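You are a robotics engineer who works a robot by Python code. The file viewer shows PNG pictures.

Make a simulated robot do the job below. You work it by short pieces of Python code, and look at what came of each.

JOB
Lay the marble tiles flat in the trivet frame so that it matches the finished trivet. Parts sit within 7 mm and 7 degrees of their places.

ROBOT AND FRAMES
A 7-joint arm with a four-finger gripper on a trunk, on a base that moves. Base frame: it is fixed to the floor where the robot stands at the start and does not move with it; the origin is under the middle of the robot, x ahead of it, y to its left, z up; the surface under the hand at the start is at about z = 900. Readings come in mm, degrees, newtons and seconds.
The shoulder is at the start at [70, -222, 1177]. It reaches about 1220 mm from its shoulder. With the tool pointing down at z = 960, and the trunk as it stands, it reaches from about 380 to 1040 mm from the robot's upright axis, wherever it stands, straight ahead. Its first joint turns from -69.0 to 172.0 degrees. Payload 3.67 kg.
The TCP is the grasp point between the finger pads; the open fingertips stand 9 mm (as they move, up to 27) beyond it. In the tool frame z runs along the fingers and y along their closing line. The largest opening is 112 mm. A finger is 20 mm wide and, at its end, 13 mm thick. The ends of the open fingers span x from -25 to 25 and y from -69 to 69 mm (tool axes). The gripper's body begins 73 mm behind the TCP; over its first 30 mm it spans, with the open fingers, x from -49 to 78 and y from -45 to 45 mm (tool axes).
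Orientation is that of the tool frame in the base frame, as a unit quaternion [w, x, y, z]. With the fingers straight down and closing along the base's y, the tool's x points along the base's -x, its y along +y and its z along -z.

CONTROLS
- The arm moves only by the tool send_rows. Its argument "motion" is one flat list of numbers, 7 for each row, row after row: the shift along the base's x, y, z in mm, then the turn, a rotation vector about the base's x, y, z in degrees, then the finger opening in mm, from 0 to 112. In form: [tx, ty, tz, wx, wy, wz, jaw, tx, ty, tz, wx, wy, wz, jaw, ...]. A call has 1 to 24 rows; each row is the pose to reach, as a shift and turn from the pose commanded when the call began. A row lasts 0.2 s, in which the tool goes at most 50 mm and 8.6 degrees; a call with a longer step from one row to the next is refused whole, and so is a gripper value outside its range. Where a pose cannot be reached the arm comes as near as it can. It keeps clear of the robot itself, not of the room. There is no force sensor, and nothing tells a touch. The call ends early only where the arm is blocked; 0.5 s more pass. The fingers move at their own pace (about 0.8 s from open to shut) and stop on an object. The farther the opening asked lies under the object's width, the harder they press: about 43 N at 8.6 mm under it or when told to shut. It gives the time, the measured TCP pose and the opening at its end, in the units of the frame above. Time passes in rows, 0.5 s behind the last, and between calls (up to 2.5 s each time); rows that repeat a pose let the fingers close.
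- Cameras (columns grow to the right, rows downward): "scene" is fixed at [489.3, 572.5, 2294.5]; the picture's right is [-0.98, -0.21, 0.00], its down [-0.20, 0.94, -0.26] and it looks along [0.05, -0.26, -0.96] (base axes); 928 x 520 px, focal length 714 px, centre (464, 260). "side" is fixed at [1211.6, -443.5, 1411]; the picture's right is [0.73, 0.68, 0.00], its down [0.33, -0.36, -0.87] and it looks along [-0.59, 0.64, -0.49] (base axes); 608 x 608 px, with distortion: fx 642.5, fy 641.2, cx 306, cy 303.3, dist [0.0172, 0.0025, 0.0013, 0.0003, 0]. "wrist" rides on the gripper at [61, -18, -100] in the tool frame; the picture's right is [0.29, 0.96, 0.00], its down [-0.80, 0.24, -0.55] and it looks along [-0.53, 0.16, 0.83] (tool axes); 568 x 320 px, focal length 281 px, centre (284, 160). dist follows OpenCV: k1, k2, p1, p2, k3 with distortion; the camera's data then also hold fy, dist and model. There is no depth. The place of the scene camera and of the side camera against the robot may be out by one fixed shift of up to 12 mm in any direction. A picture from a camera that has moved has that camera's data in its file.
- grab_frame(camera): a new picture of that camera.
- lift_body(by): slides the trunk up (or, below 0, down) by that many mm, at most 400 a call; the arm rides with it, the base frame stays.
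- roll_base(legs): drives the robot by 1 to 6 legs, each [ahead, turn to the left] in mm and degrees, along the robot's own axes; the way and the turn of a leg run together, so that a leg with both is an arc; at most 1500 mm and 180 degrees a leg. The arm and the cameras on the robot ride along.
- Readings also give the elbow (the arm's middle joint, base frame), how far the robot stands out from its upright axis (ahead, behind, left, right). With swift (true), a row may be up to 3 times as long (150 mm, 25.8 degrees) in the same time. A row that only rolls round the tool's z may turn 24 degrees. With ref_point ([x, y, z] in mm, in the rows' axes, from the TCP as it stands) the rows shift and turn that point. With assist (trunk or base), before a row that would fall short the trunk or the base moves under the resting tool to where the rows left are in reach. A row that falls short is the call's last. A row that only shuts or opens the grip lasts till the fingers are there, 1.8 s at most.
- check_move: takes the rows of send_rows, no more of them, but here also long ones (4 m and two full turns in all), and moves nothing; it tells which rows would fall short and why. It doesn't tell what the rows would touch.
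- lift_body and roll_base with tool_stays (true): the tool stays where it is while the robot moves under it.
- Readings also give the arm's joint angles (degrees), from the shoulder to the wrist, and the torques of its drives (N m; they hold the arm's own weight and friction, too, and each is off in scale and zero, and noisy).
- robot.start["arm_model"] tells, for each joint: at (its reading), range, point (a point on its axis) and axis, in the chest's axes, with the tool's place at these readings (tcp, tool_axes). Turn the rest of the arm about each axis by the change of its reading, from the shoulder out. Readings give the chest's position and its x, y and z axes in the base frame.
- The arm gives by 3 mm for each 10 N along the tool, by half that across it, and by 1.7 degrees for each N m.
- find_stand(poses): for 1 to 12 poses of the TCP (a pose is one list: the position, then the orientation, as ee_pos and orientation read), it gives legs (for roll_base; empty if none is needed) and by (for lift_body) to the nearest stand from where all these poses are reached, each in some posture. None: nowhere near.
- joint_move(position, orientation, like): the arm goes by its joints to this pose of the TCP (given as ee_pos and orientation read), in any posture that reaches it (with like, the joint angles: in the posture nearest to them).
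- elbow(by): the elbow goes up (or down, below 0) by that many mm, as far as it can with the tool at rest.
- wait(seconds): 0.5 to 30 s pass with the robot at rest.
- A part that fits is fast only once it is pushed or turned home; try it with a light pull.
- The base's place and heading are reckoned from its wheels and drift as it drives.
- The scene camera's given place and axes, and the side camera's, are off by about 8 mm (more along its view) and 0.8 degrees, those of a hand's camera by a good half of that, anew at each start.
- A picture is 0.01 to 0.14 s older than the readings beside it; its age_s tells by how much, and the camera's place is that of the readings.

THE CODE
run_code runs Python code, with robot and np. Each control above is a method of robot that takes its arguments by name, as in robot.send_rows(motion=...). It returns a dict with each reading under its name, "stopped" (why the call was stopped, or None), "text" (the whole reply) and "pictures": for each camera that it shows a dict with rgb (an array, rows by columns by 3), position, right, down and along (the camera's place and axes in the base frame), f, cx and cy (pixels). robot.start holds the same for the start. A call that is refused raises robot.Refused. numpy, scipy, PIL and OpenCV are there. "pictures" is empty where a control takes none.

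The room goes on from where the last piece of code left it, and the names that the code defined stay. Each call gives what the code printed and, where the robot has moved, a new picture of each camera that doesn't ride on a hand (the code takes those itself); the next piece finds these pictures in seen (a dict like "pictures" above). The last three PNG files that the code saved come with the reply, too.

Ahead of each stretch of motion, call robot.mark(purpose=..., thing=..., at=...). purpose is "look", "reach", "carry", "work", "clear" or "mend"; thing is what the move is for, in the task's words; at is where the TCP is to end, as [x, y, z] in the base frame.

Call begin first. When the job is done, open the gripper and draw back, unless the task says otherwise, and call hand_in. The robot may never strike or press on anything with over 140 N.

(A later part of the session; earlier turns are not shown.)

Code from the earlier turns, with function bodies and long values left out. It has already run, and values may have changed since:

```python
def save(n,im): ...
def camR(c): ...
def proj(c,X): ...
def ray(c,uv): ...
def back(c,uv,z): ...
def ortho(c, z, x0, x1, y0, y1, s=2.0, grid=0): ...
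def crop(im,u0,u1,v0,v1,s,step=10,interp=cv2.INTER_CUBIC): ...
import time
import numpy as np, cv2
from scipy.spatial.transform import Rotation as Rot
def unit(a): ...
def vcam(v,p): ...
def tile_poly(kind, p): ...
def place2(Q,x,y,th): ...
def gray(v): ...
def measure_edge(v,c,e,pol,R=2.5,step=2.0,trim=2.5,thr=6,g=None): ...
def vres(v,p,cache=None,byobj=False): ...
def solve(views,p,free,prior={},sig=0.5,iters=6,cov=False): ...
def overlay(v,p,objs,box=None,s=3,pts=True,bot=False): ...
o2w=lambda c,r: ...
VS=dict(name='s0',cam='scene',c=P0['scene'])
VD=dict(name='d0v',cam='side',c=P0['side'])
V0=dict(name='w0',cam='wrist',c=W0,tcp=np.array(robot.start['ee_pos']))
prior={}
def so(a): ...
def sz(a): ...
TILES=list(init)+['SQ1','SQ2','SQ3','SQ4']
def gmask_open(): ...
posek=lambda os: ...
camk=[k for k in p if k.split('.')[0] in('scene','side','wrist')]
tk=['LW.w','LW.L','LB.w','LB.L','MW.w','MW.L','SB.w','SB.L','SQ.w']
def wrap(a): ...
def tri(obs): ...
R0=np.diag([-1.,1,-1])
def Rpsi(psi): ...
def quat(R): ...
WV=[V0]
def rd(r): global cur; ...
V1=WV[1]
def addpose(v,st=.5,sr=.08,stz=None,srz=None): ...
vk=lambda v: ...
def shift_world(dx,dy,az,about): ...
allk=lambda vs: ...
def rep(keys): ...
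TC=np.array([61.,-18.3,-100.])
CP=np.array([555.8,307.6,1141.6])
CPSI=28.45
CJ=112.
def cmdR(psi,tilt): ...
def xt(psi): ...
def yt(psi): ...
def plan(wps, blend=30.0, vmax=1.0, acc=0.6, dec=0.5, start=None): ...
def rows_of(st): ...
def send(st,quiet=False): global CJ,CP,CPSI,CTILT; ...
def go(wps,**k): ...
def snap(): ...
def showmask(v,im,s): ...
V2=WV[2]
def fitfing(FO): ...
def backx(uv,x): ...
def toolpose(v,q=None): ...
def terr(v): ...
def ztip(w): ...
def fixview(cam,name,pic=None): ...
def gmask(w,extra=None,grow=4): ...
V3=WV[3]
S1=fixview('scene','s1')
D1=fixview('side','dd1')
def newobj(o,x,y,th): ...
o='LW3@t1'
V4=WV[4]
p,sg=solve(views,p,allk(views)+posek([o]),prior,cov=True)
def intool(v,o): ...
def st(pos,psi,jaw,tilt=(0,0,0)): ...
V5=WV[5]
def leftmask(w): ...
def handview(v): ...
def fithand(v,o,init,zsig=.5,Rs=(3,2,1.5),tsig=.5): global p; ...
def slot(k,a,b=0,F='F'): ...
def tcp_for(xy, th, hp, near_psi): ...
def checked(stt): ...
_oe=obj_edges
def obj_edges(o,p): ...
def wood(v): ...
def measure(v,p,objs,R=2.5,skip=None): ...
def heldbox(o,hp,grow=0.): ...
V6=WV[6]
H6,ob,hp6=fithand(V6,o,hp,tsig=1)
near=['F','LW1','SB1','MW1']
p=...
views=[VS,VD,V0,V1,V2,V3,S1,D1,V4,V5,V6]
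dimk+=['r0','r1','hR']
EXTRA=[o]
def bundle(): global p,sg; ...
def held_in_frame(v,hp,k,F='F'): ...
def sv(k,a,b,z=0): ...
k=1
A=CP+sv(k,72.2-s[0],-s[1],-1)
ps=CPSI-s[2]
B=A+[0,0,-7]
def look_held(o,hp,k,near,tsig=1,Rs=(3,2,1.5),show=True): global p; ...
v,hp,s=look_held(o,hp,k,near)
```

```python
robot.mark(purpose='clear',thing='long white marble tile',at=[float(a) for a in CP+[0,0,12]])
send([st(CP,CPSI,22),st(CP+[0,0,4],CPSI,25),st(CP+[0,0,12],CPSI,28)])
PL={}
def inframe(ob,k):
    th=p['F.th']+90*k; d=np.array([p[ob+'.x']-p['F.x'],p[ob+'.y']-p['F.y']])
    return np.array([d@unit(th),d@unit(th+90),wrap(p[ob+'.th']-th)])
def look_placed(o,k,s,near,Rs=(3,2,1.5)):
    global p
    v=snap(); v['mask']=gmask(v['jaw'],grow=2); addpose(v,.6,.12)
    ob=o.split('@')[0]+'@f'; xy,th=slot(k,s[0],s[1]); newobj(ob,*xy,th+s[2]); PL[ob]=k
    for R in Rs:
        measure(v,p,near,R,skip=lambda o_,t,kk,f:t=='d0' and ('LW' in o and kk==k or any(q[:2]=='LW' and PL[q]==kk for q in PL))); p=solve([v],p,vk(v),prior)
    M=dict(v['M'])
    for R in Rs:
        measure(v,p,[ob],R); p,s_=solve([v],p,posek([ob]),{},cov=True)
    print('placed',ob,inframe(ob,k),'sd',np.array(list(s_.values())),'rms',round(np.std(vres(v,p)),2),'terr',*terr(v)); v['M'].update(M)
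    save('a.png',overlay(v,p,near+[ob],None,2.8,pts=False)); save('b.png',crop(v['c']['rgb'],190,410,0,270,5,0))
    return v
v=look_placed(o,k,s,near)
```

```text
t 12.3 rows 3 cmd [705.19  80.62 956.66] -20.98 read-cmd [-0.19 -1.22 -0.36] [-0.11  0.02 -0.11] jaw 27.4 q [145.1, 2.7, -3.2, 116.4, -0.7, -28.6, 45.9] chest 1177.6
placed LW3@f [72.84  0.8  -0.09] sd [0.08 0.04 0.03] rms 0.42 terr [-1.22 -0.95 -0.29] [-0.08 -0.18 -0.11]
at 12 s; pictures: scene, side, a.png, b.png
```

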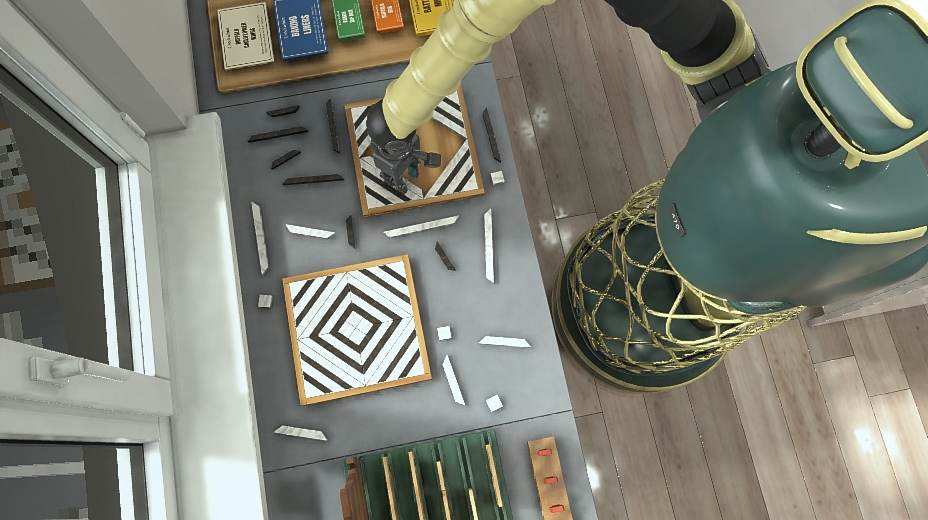

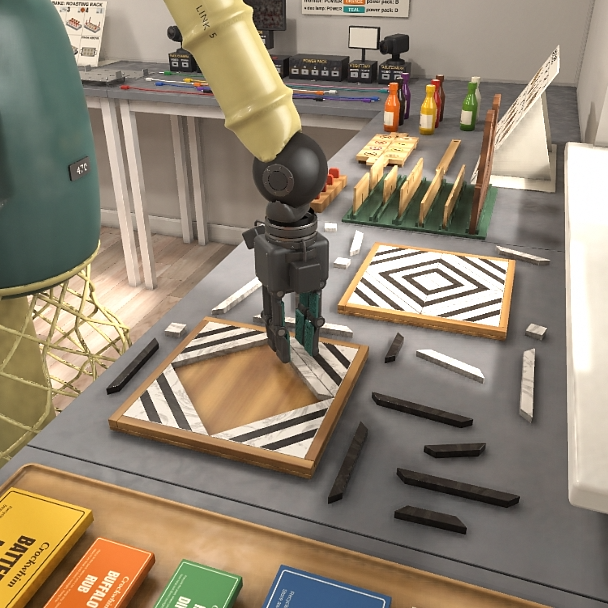

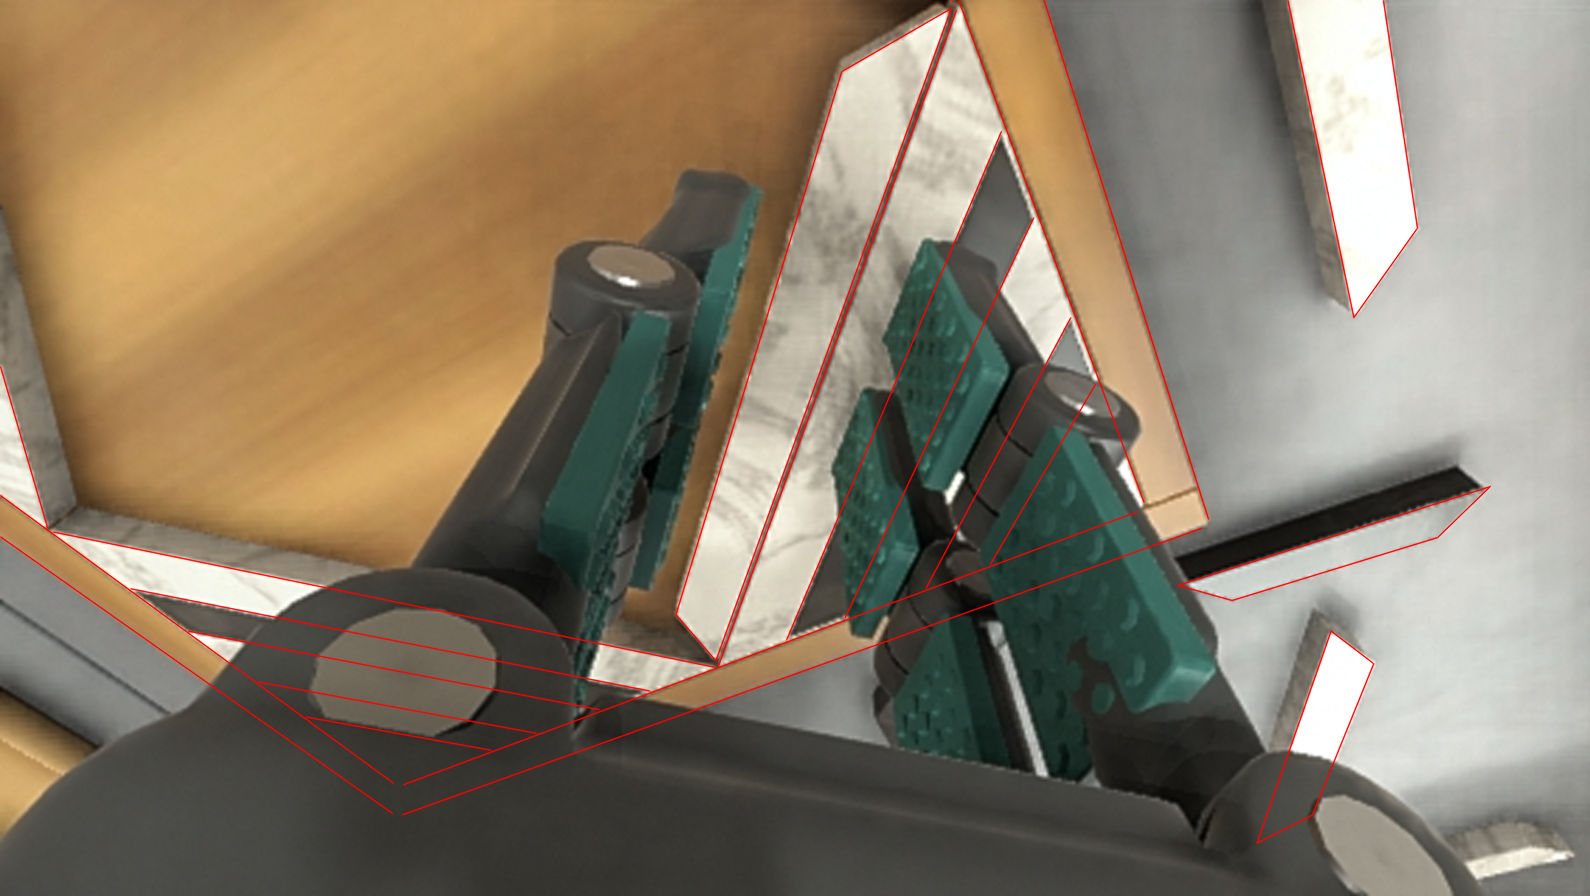

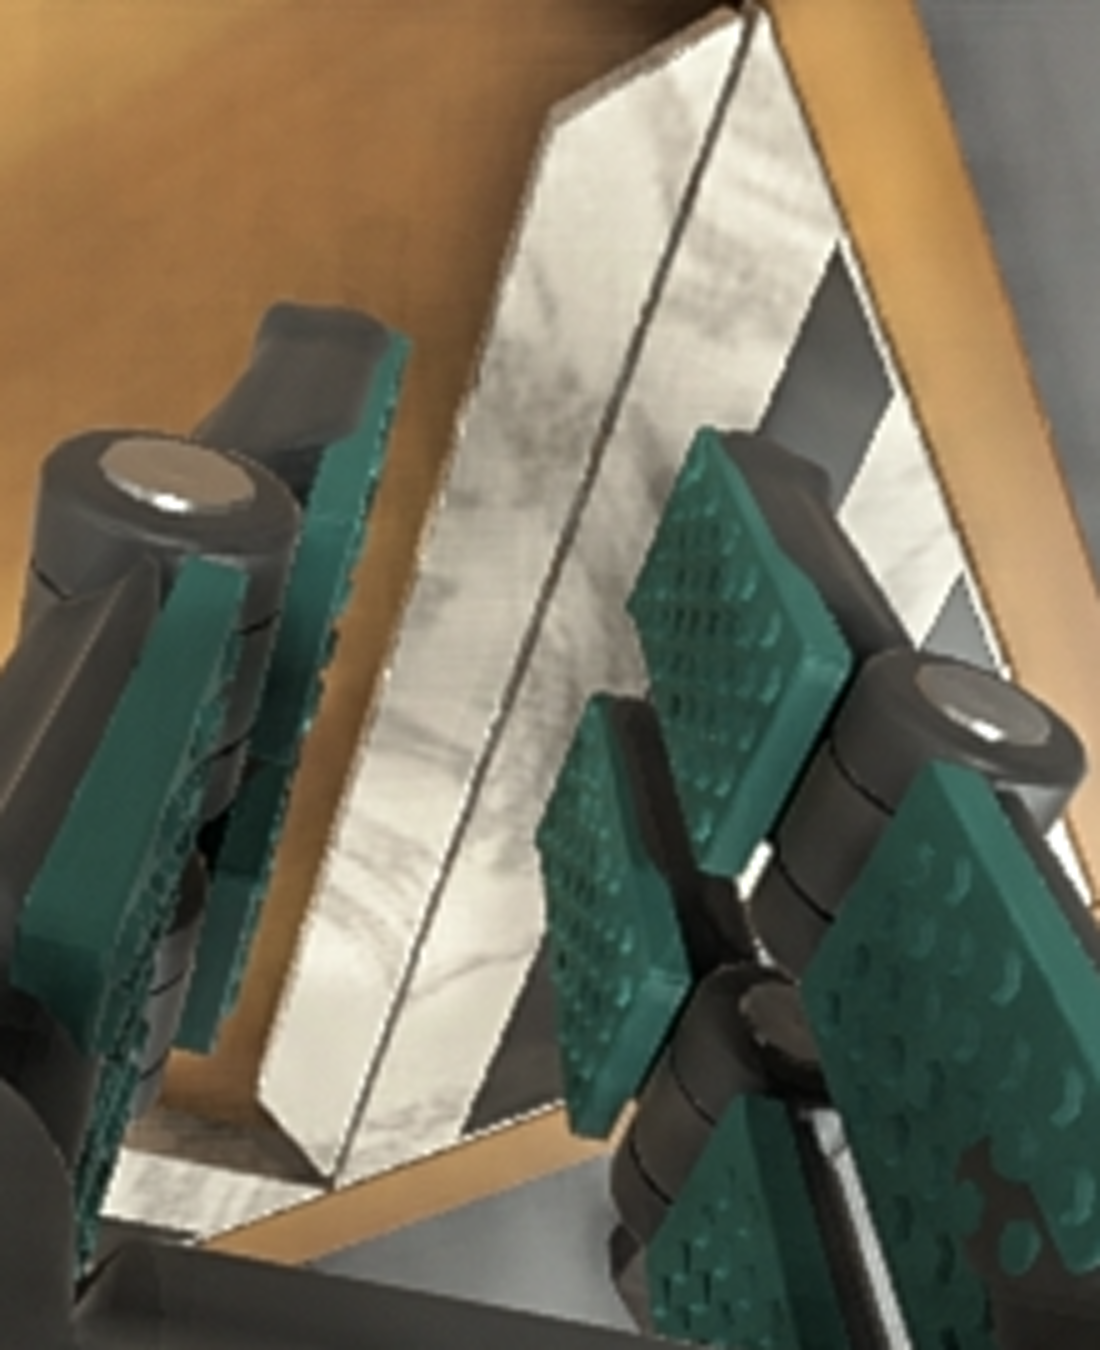

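```python
TABLE=[t for t in TILES if t!='LW3']; RING={'LW':0,'LB':1,'MW':2,'SB':3,'SQ':4}
EOFF=np.array([-.7,.3,.3])
def has(ring,k): return any(RING[q[:2]]==ring and PL[q]==k%4 for q in PL)
def skipf(o_,t,kk,f):
    if o_=='F': return t=='d0' and has(0,kk)
    if o_ in PL:
        r,k=RING[o_[:2]],PL[o_]
        if o_[1]=='B':
            if kk==0: return True
            if kk==2: return has(r+1,k)
            return has(r,k+1 if kk==1 else k-1)
    return False
def locate(v,objs,Rs=(4,2,1.5),freeF=True):
    global p
    addpose(v,.7,.12); pr=dict(prior); fk=posek(['F']) if freeF and 'F' in objs else []
    for kk,s_ in zip(fk,(.3,.3,.05)): pr[kk]=(p[kk],s_)
    q=dict(p)
    for R in Rs:
        measure(v,q,objs,R,skipf); q,s_=solve([v],q,vk(v)+fk,pr,cov=True)
    dF=np.array([q[k_]-p[k_] for k_ in posek(['F'])])
    # keep the frame where it is; put the difference into the view
    if fk and 'F' in v['M']:
        M=v['M']; v['M']={'F':M['F']}; pr2={k_:(q[k_],s2) for k_,s2 in zip(vk(v),(3,3,.15,.03,.03,1))}
        p.update({k_:q[k_] for k_ in vk(v)}); p=solve([v],p,vk(v),pr2); v['M']=M
    else: p.update({k_:q[k_] for k_ in vk(v)})
    return dF
def hover_pose(o,psi,off,lat=0.,h=12.,depth=3.9):
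    w=p[o[:2]+'.w']+.3
    return np.array([p[o+'.x'],p[o+'.y'],p['zt']+p['t']-depth+ztip(w)+h])+off*xt(psi)+lat*yt(psi)
def gpsi(o,near):
    th=p[o+'.th']; m=90 if o[:2]=='SQ' else 180
    return near+((th+90-near+m/2)%m-m/2)
def look_pick(o,show=True,Rs=(4,2,1.5)):
    global p
    v=snap(); v['mask']=gmask(v['jaw'],grow=2); old=np.array([p[k_] for k_ in posek([o])])
    objs=[t for t in TABLE if t!=o]+['F','G']
    locate(v,objs+[o],Rs,freeF=False)
    for R in(2.5,1.5):
        measure(v,p,objs+[o],R,skipf); p,s_=solve([v],p,vk(v)+posek([o]),dict(prior,**{k_:(a,3) for k_,a in zip(posek([o]),old)}),cov=True)
    c,a,_=intool(v,o); r=vres(v,p,byobj=True)
    print(o,'moved',np.array([p[k_] for k_ in posek([o])])-old,'n',len(r.get(o,[])),'rms',round(np.std(r.get(o,[9])),2),round(np.std(vres(v,p)),2),'in tool',c,'yaw err',round(gpsi(o,CPSI)-CPSI-terr(v)[1][2],2),'terr',*terr(v),'sd z',round(s_[v['name']+'.dz'],2))
    if show: save('a.png',overlay(v,p,objs+[o],None,2.8,pts=False))
    return v
def reach(o,near,off,thing,jaw=26,zc=975,lat=0.,h=12.,via=[]):
    psi=gpsi(o,near); H=hover_pose(o,psi,off,lat,h)-EOFF
    robot.mark(purpose='reach',thing=thing,at=[float(a) for a in H-[0,0,h]])
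    wp=([(np.r_[CP[:2],zc],CPSI,jaw)] if CP[2]<zc-25 else [])+via+[(np.r_[H[:2],zc],psi,jaw),(H,psi,jaw)]
    send(checked(plan(wp,blend=30,dec=.3)))
o='LW2'; reach(o,-76,21,'long white marble tile')
v=look_pick(o)
time.sleep(3); v2=look_pick(o,show=False); print(cur['t'],robot.grab_frame(camera='wrist')['taken'])
```

```text
t 15.8 rows 10 cmd [497.19 191.88 943.13] -76.08 read-cmd [-0.19 -0.08 -2.23] [-0.18  0.14 -0.11] jaw 26.4 q [149.8, -6.2, 17.9, 130.6, -11.4, -19.4, 133.8] chest 1177.3
LW2 moved [ 0.    0.07 -0.02] n 191 rms 0.33 0.29 in tool [-21.13   0.17  33.32] yaw err 0.03 terr [-0.86  0.54 -0.8 ] [-0.14  0.04 -0.04] sd z 0.22
LW2 moved [-0.1  -0.05  0.04] n 196 rms 0.25 0.23 in tool [-21.23   0.24  33.6 ] yaw err 0.04 terr [-1.03  0.57 -0.51] [-0.14  0.08 -0.02] sd z 0.22
15.8
at 16 s; pictures: scene, side, a.png
```

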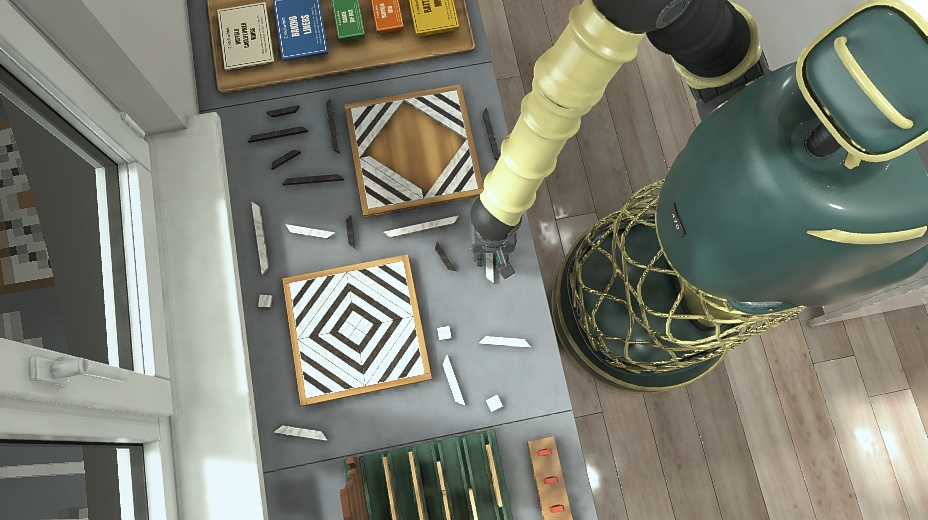

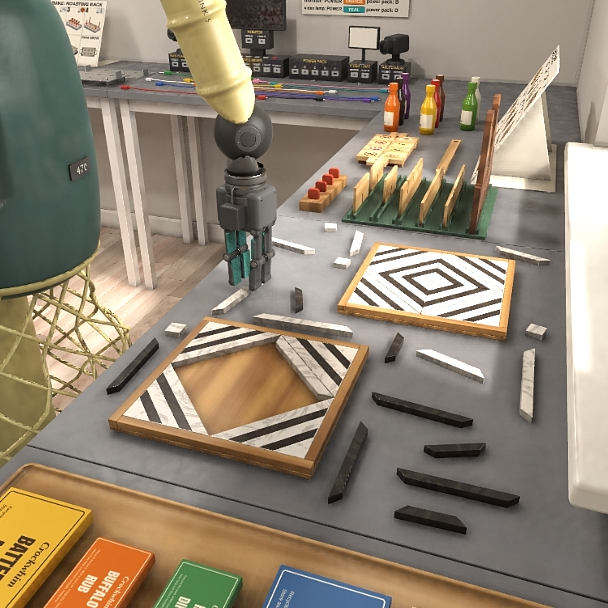

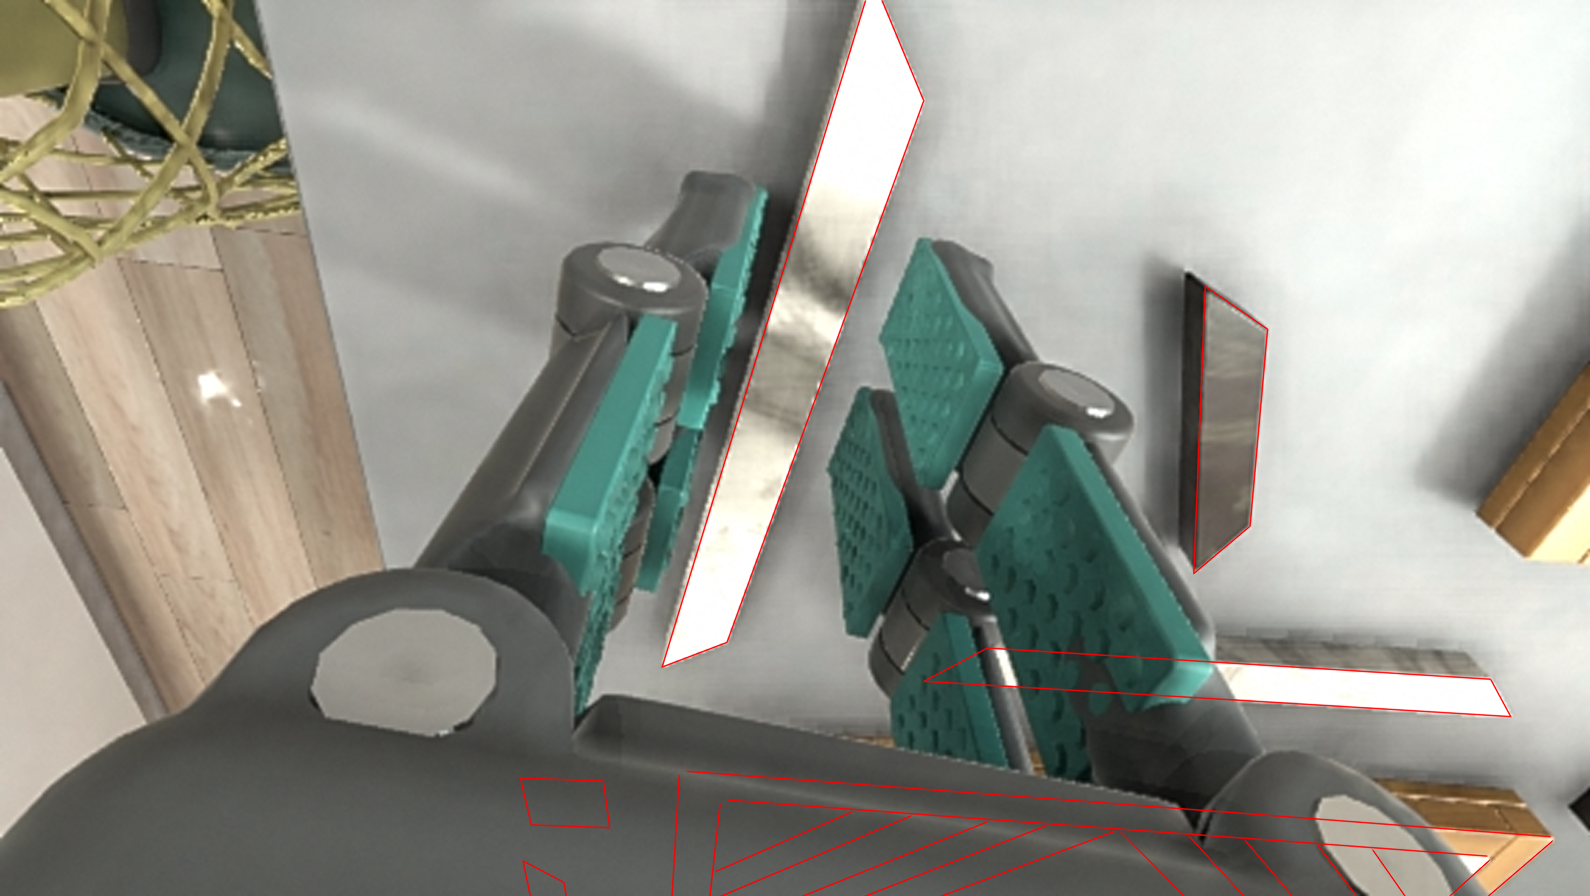

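```python
def grasp(v,o,depth=3.9,sq=6.,off=None,lat=0.):
    w=p[o[:2]+'.w']+.3; c,a,_=intool(v,o); e,er=terr(v)
    ps=gpsi(o,CPSI)-er[2]
    dz=-(c[2]-(ztip(w)-depth))+.7*(e[2]-EOFF[2])
    T=CP+(c[1]-lat)*yt(CPSI)+[0,0,dz]
    if off is not None: T=T+(c[0]+off)*xt(CPSI)
    rows=list(plan([(T,ps,w+8)],vmax=.2,acc=.3,dec=.15))+[st(T,ps,w-sq)]
    send(rows)
    th=wrap(p[o+'.th']-gpsi(o,ps)); 
    if abs(cur['gripper_width']-w)>1.5: raise RuntimeError('grip reads %s'%cur['gripper_width'])
    TABLE.remove(o)
    return np.array([-c[0] if off is None else off,0,th,-(ztip(w)-depth),0,0])
def carry(o,hp,k,a,b,near,thing,clear=4.,zc=982,via=[],dth=0.):
    xy,th=slot(k,a,b); T,psi=tcp_for(xy,th+dth,hp,near); H=np.r_[T,p['zt']+p['hF']+clear-hp[3]+p['t']]-EOFF
    robot.mark(purpose='carry',thing=thing,at=[float(x_) for x_ in H-[0,0,clear+4]])
    send(checked(plan([(np.r_[CP[:2],zc],CPSI,CJ)]+via+[(np.r_[H[:2],zc],psi,CJ),(H,psi,CJ)],blend=[40]+[30]*len(via)+[24],dec=.2)))
def refit_placed(v,names=None,Rs=(2.5,1.5),sig=(1.,1.,.7),quiet=False):
    global p
    M=dict(v['M'])
    for ob in names or list(PL):
        old=[p[k_] for k_ in posek([ob])]; pr={k_:(a,s_) for k_,a,s_ in zip(posek([ob]),old,sig)}
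        q=dict(p)
        for R in Rs:
            measure(v,q,[ob],R,skipf)
            if not v['M']: break
            q,s_=solve([v],q,posek([ob]),pr,sig=1.5,cov=True)
        if v['M'] and len(v['M'][ob][0])>=12:
            r=vres(v,q); SEEN[ob]=(q[ob+'.x'],q[ob+'.y'],q[ob+'.th'])
            th=p['F.th']+90*PL[ob]; d=np.array([q[ob+'.x']-p['F.x'],q[ob+'.y']-p['F.y']])
            print('  ',ob,'k',PL[ob],'was',inframe(ob,PL[ob]),'seen',np.array([d@unit(th),d@unit(th+90),wrap(q[ob+'.th']-th)]),'n',np.bincount(v['M'][ob][0]%4,minlength=4),'rms',round(np.std(r),2))
    v['M']=M
SEEN={}
def accept(*names):
    for ob in names: newobj(ob,*SEEN[ob])
def look_held(o,hp,k,tsig=1,Rs=(4,2,1.5),show=True,others=True):
    v=snap(); h,ob,hp2=fithand(v,o,hp,tsig=tsig,zsig=.35)
    v['mask']=gmask(v['jaw'],extra=heldbox(o,hp2),grow=3); dF=locate(v,['F']+TABLE,Rs)
    s=held_in_frame(v,hp2,k); r=vres(v,p,byobj=True)
    print('dF',dF,'nF',len(r['F']),'rms',round(np.std(r['F']),2),'terr',*terr(v)); print('HELD a,b,yaw,top,lean a,lean b',s,'tips over frame',round(toolpose(v)[0][2]-ztip(v['jaw'])-p['zt']-p['hF'],2))
    if others: refit_placed(v)
    if show: save('a.png',overlay(v,p,['F']+TABLE+list(PL),None,2.8,pts=False)); save('b.png',overlay(h,p,[ob],(200,400,0,270),5,pts=False))
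    return v,hp2,s
hp=grasp(v2,o,off=22.5); print(hp); k=2
carry(o,hp,k,72.9,.7,-111,'long white marble tile')
v,hp,s=look_held(o,hp,k)
```

```text
t 17.3 rows 4 cmd [497.12 193.17 931.33] -76.04 read-cmd [-0.02 -0.77 -1.23] [-0.09  0.07 -0.15] jaw 14.1 q [148.6, -7.1, 17.6, 130.7, -11.2, -17.7, 133.8] chest 1177.3
[ 22.5    0.   -90.   -22.37   0.     0.  ]
t 19.7 rows 9 cmd [639.41  50.05 952.83] -111.04 read-cmd [ 2.19 -0.15  0.37] [ 0.16 -0.03  0.01] jaw 14.1 q [149.0, 4.2, -2.5, 126.1, -5.6, -22.8, 140.1] chest 1177.4
in hand x,y,th,ztop,roll,pitch [ 22.32  -0.23 -90.24 -22.46  -0.24  -0.32] sd [0.08 0.06 0.05 0.28 0.89 0.21] rms 0.29 166
dF [ 0.33 -0.19  0.01] nF 794 rms 0.31 terr [ 1.49 -0.58  0.73] [0.08 0.08 0.09]
HELD a,b,yaw,top,lean a,lean b [70.78  0.53 -0.15 13.82 -0.34 -0.27] tips over frame 10.01
   LW3@f k 1 was [72.84  0.8  -0.09] seen [72.97  0.92 -0.12] n [113   0 115   4] rms 0.18
at 20 s; pictures: scene, side, a.png, b.png
```

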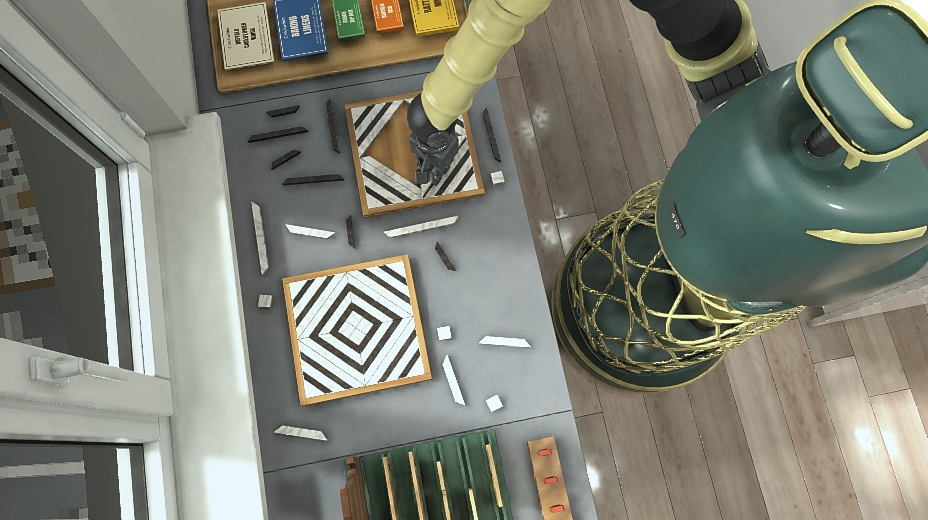

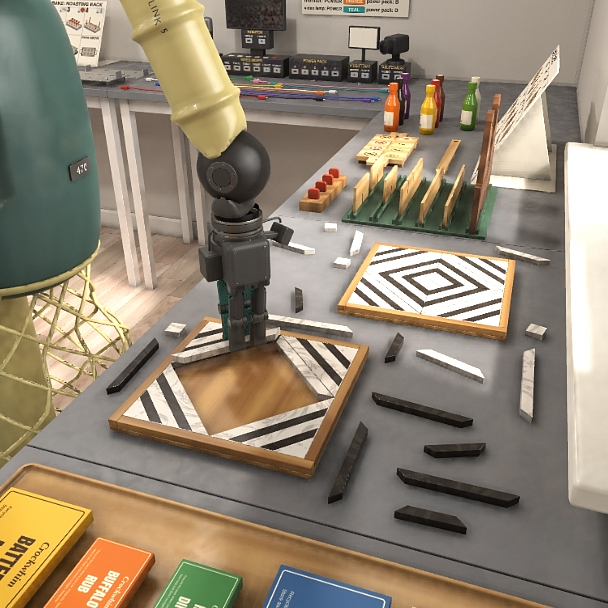

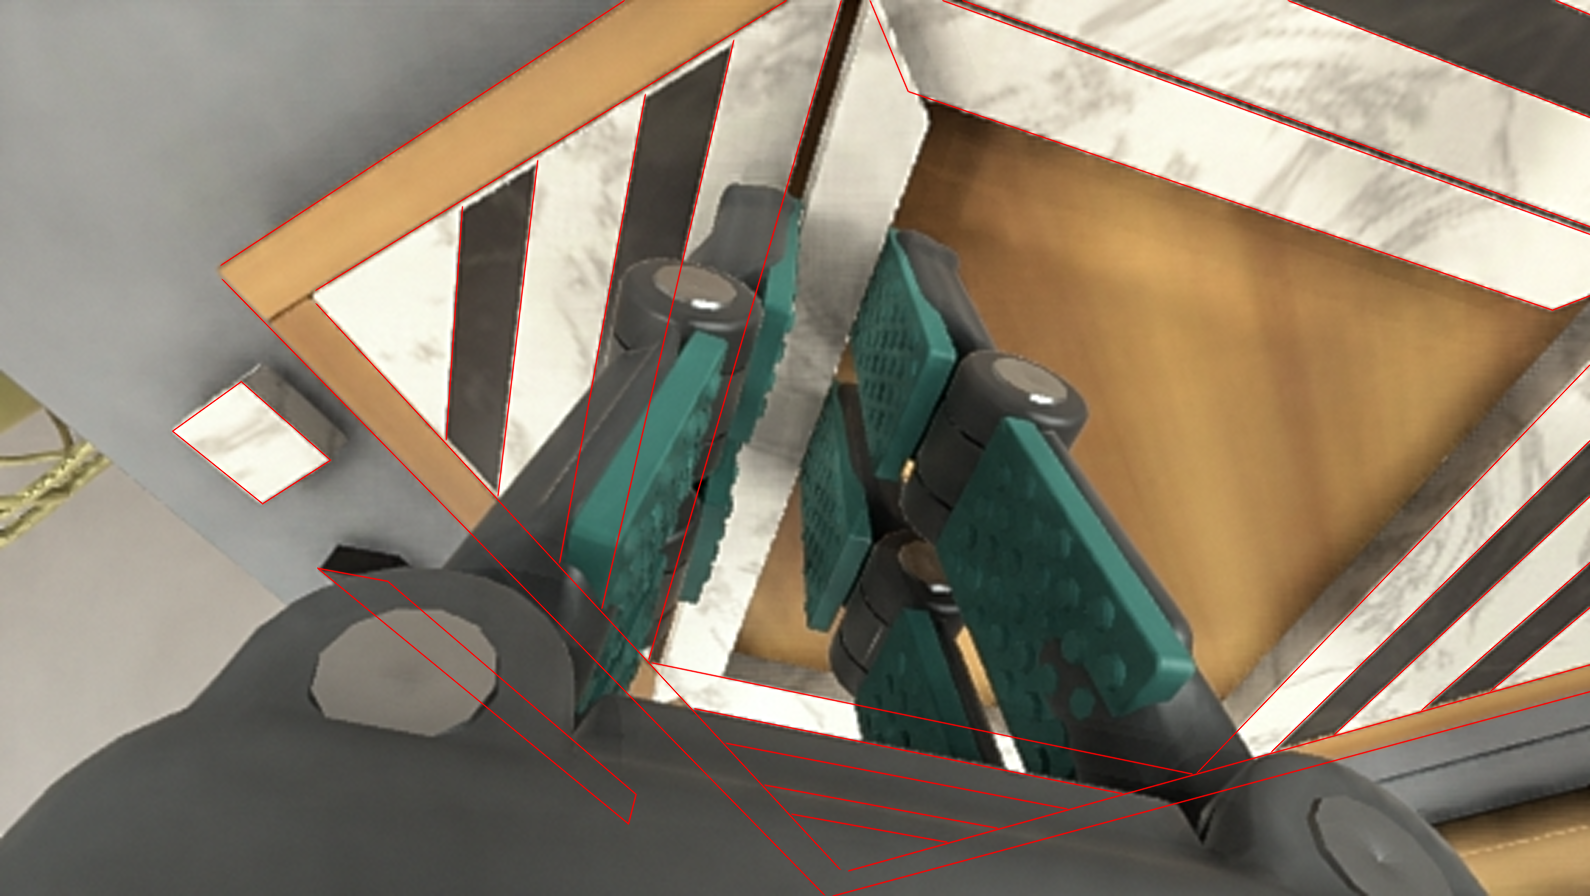

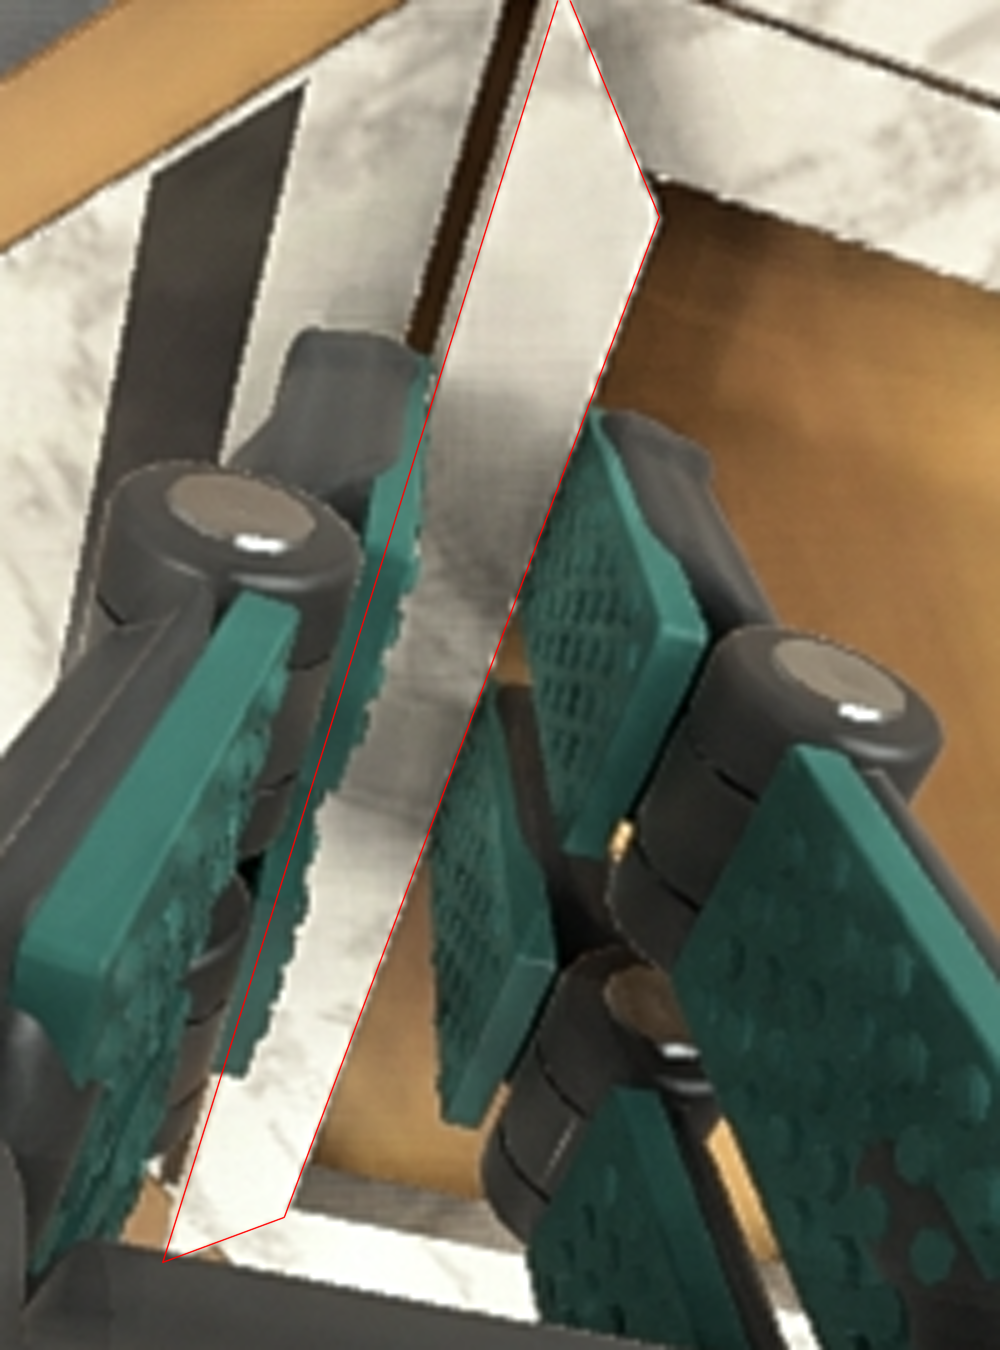

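```python
from scipy.optimize import minimize
GROW={'LW':.15,'LB':.2,'MW':.05,'SB':.3,'SQ':.1}
def truepoly(kind):
    g=GROW[kind]
    if kind=='SQ': h=p['SQ.w']/2+g; return np.array([[h,-h],[h,h],[-h,h],[-h,-h]])
    w=p[kind+'.w']+2*g; L=p[kind+'.L']+4.83*g; c=.6
    return np.array([[w/2,-L/2+c],[w/2,L/2-c],[w/2-c,L/2-c],[-w/2,L/2-w],[-w/2,-L/2+w],[w/2-c,-L/2+c]])
def sep(A,B):
    best=-1e9
    for P_,Q_ in((A,B),(B,A)):
        d=np.roll(P_,-1,0)-P_; n=np.c_[d[:,1],-d[:,0]]/np.linalg.norm(d,axis=1)[:,None]
        best=max(best,((Q_@n.T).min(0)-(P_*n).sum(1)).max())
    return best
def gaps(kind,k,a,b,yaw,excl=()):
    xy,th=slot(k,a,b); A=place2(truepoly(kind),*xy,th+yaw); g={}
    for j in range(4): g['wall%d'%j]=p['d0']-((A-[p['F.x'],p['F.y']])@unit(p['F.th']+90*j)).max()
    for q in PL:
        if q not in excl: g[q]=sep(A,place2(truepoly(q[:2]),p[q+'.x'],p[q+'.y'],p[q+'.th']))
    return g
def showgaps(kind,k,a,b,yaw,lim=4,excl=()): print('gaps at',np.array([a,b,yaw]),{q:float(round(x_,2)) for q,x_ in gaps(kind,k,a,b,yaw,excl).items() if x_<lim})
def best_spot(kind,k,a,b,cap=1.6,yaw=0.):
    f=lambda x:np.log(np.exp(-8*np.minimum(np.array(list(gaps(kind,k,*x).values())),cap+.5)).sum()+np.exp(-8*cap))/8+.002*((x[0]-a)**2+(x[1]-b)**2)+.1*(x[2]-yaw)**2
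    r=minimize(f,[a,b,yaw],method='Nelder-Mead',options=dict(initial_simplex=np.array([[a,b,yaw],[a-1,b,yaw],[a,b+1,yaw],[a,b,yaw+.3]]),xatol=.01,fatol=1e-4))
    showgaps(kind,k,*r.x); return r.x
def nudge(k,s,hp,a,b,yaw,dz,n=2):
    # shift so that the held tile's centre goes to a,b,yaw; the lateral part comes first
    dy=yaw-s[2]; off=place2(np.array(hp[:2]),0,0,CPSI); off2=place2(np.array(hp[:2]),0,0,CPSI+dy)
    A=CP+sv(k,a-s[0],b-s[1])+np.r_[off-off2,0]
    return [st(A+[0,0,dz*(i+1)/n],CPSI+dy,CJ) for i in range(n)]
accept('LW3@f')
x=best_spot('LW',k,73,.5)
send(nudge(k,s,hp,*x,-3.0))
v,hp,s=look_held(o,hp,k); showgaps('LW',k,*s[:3])
```

```text
gaps at [72.73  1.02  0.  ] {'wall1': 3.02, 'wall2': 0.97, 'wall3': 0.98, 'LW3@f': 0.93}
t 20.5 rows 2 cmd [637.36  50.32 949.83] -110.89 read-cmd [ 1.74 -0.82 -0.73] [ 0.16 -0.03 -0.14] jaw 14.1 q [148.8, 4.1, -2.5, 126.4, -5.4, -22.3, 140.1] chest 1177.4
in hand x,y,th,ztop,roll,pitch [ 22.2   -0.21 -90.24 -22.57  -0.24  -0.31] sd [0.08 0.06 0.05 0.28 0.89 0.2 ] rms 0.3 169
dF [ 0.35 -0.14  0.01] nF 729 rms 0.3 terr [ 1.53 -0.15  0.98] [ 0.11  0.13 -0.07]
HELD a,b,yaw,top,lean a,lean b [72.9   0.49 -0.16 10.96 -0.4  -0.26] tips over frame 7.27
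   LW3@f k 1 was [72.97  0.92 -0.12] seen [72.96  0.92 -0.16] n [114   0 118   0] rms 0.19
gaps at [72.9   0.49 -0.16] {'wall1': 2.47, 'wall2': 0.58, 'wall3': 1.52, 'LW3@f': 0.56}
at 21 s; pictures: scene, side, a.png, b.png
```

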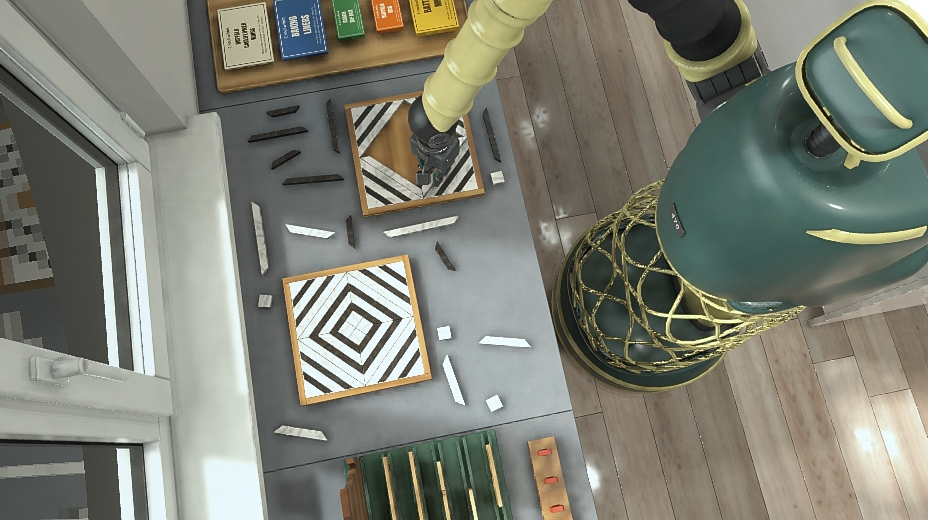

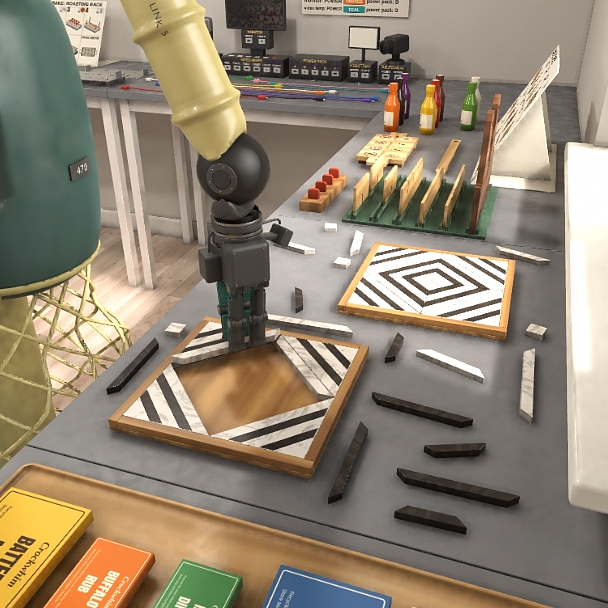

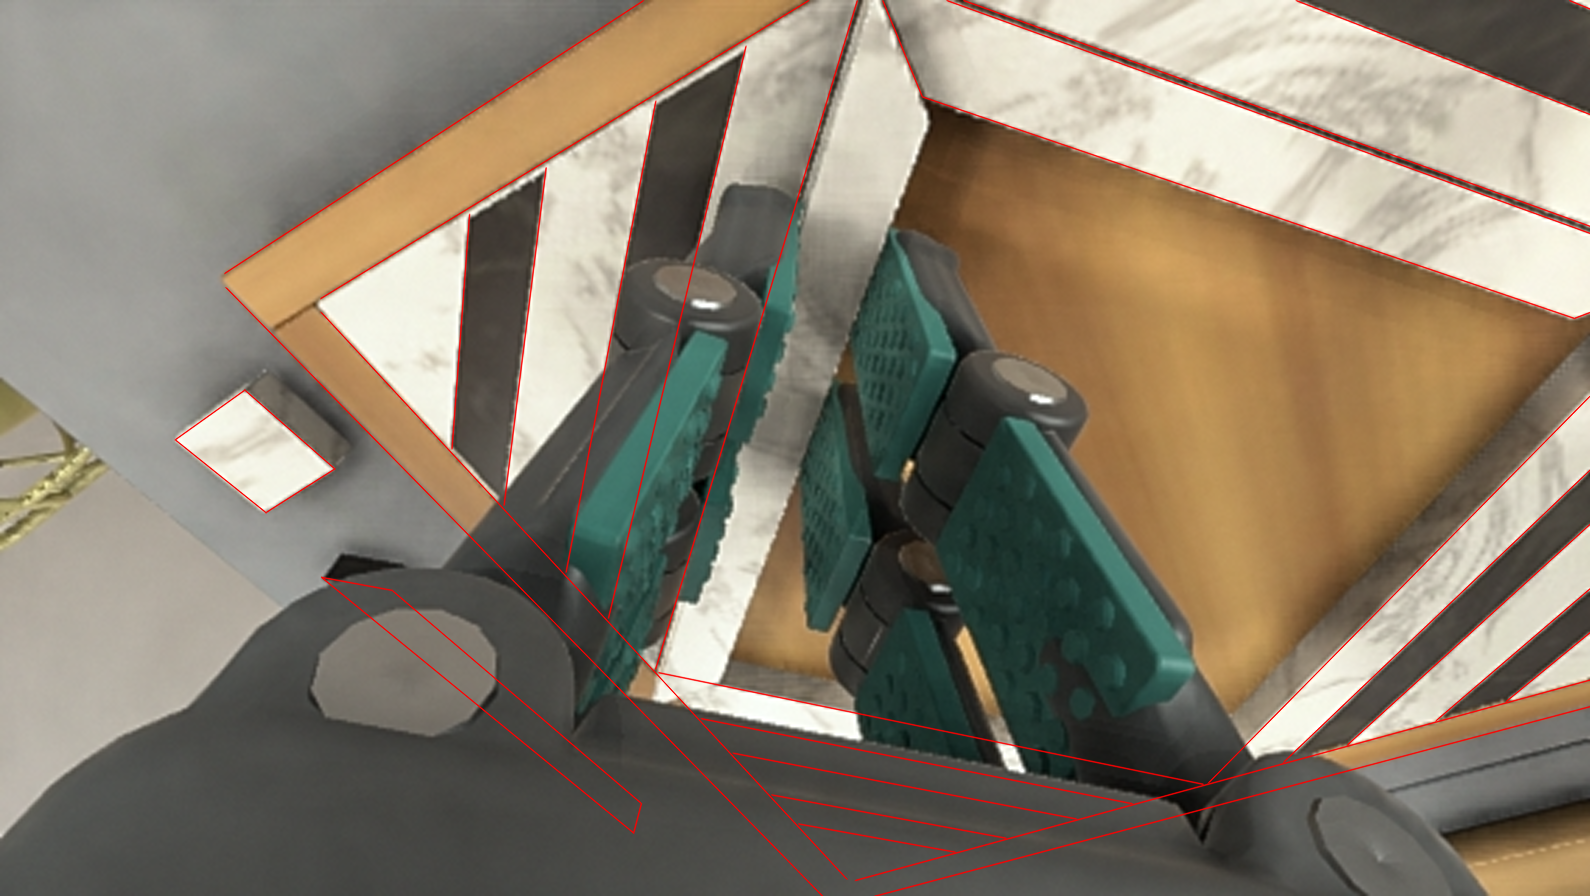

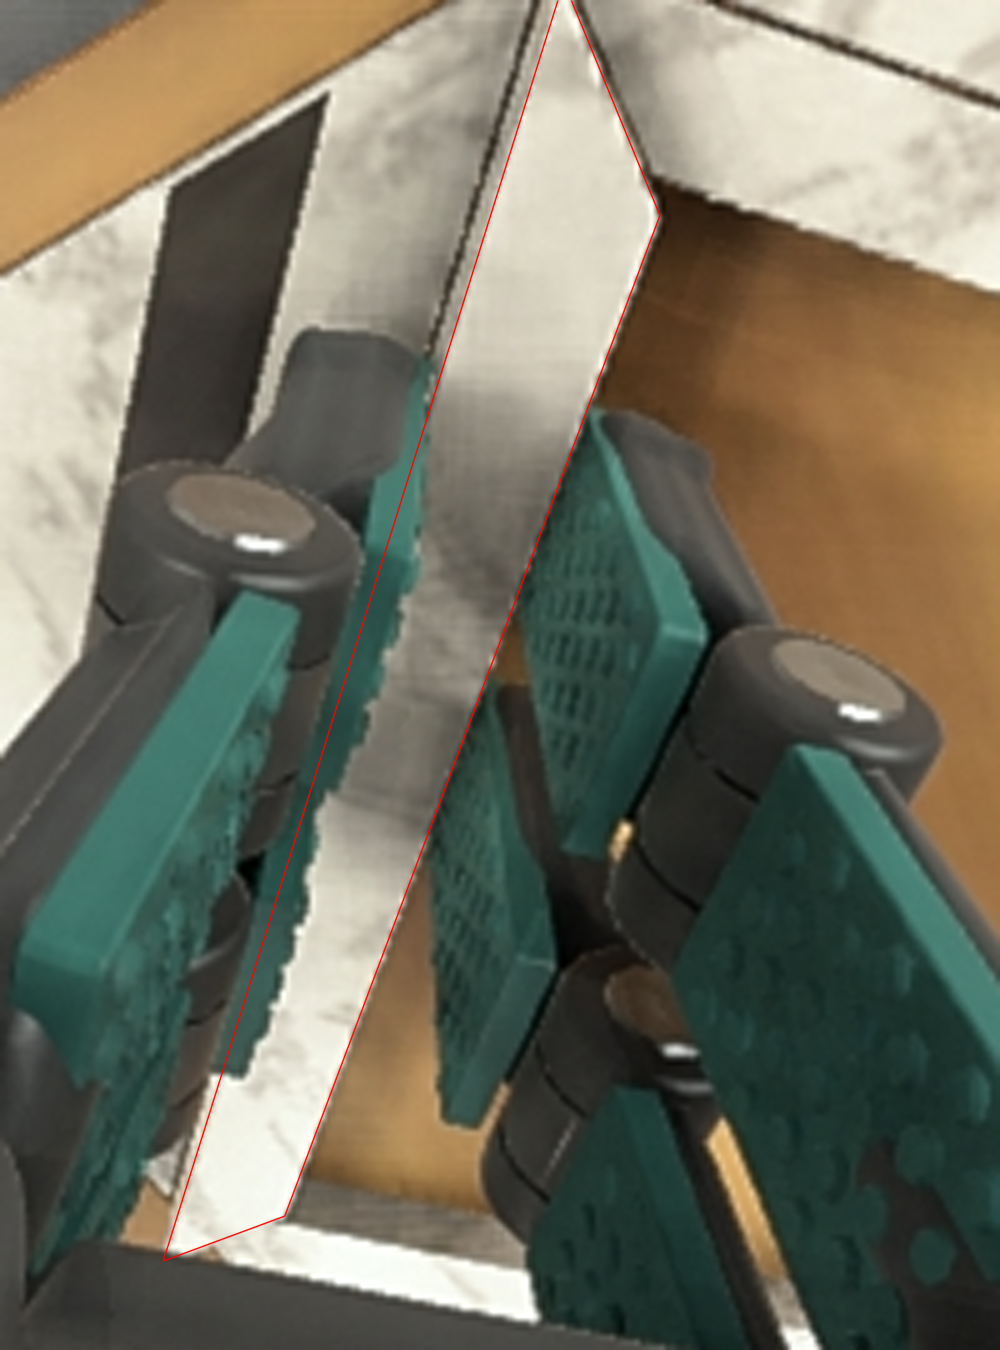

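```python
def tips(v): return toolpose(v)[0][2]-ztip(v['jaw'])-p['zt']-p['hF']
def insert(v,k,s,hp,ins,fin,tip=1.4):
    dz=-(tips(v)-tip); need=s[3]-p['t']+2.2   # down to 2.2 mm inside
    r1=nudge(k,s,hp,*ins,-min(need,-dz),n=2); r2=nudge(k,s,hp,*fin,dz,n=1)
    n=int(np.ceil(np.linalg.norm((r2[0]-r1[-1])[:2])/2.5)); 
    return r1+[r1[-1]+(r2[0]-r1[-1])*(i+1)/n for i in range(max(n,1))] if n else r1+r2
send(insert(v,k,s,hp,(72.8,.8,-.05),(73.6,0,0)))
v,hp,s=look_held(o,hp,k); showgaps('LW',k,*s[:3])
```

```text
t 21.4 rows 3 cmd [636.83  51.05 943.96] -110.73 read-cmd [ 2.87 -0.65  0.74] [-0.03 -0.16 -0.37] jaw 14.1 q [148.3, 3.8, -2.5, 126.5, -5.3, -21.4, 140.2] chest 1177.5
in hand x,y,th,ztop,roll,pitch [ 22.28  -0.21 -90.18 -22.47   0.34  -0.35] sd [0.08 0.05 0.04 0.28 0.89 0.2 ] rms 0.29 175
dF [ 0.39 -0.17  0.01] nF 697 rms 0.31 terr [ 1.41 -0.85  1.53] [ 0.01 -0.17 -0.3 ]
HELD a,b,yaw,top,lean a,lean b [73.43  0.77 -0.17  5.74  0.49 -0.28] tips over frame 1.95
   LW3@f k 1 was [72.97  0.92 -0.12] seen [72.97  0.92 -0.16] n [112   0 119   0] rms 0.17
gaps at [73.43  0.77 -0.17] {'wall1': 2.75, 'wall2': 0.03, 'wall3': 1.25, 'LW3@f': 1.11}
at 21 s; pictures: scene, side, a.png, b.png
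```

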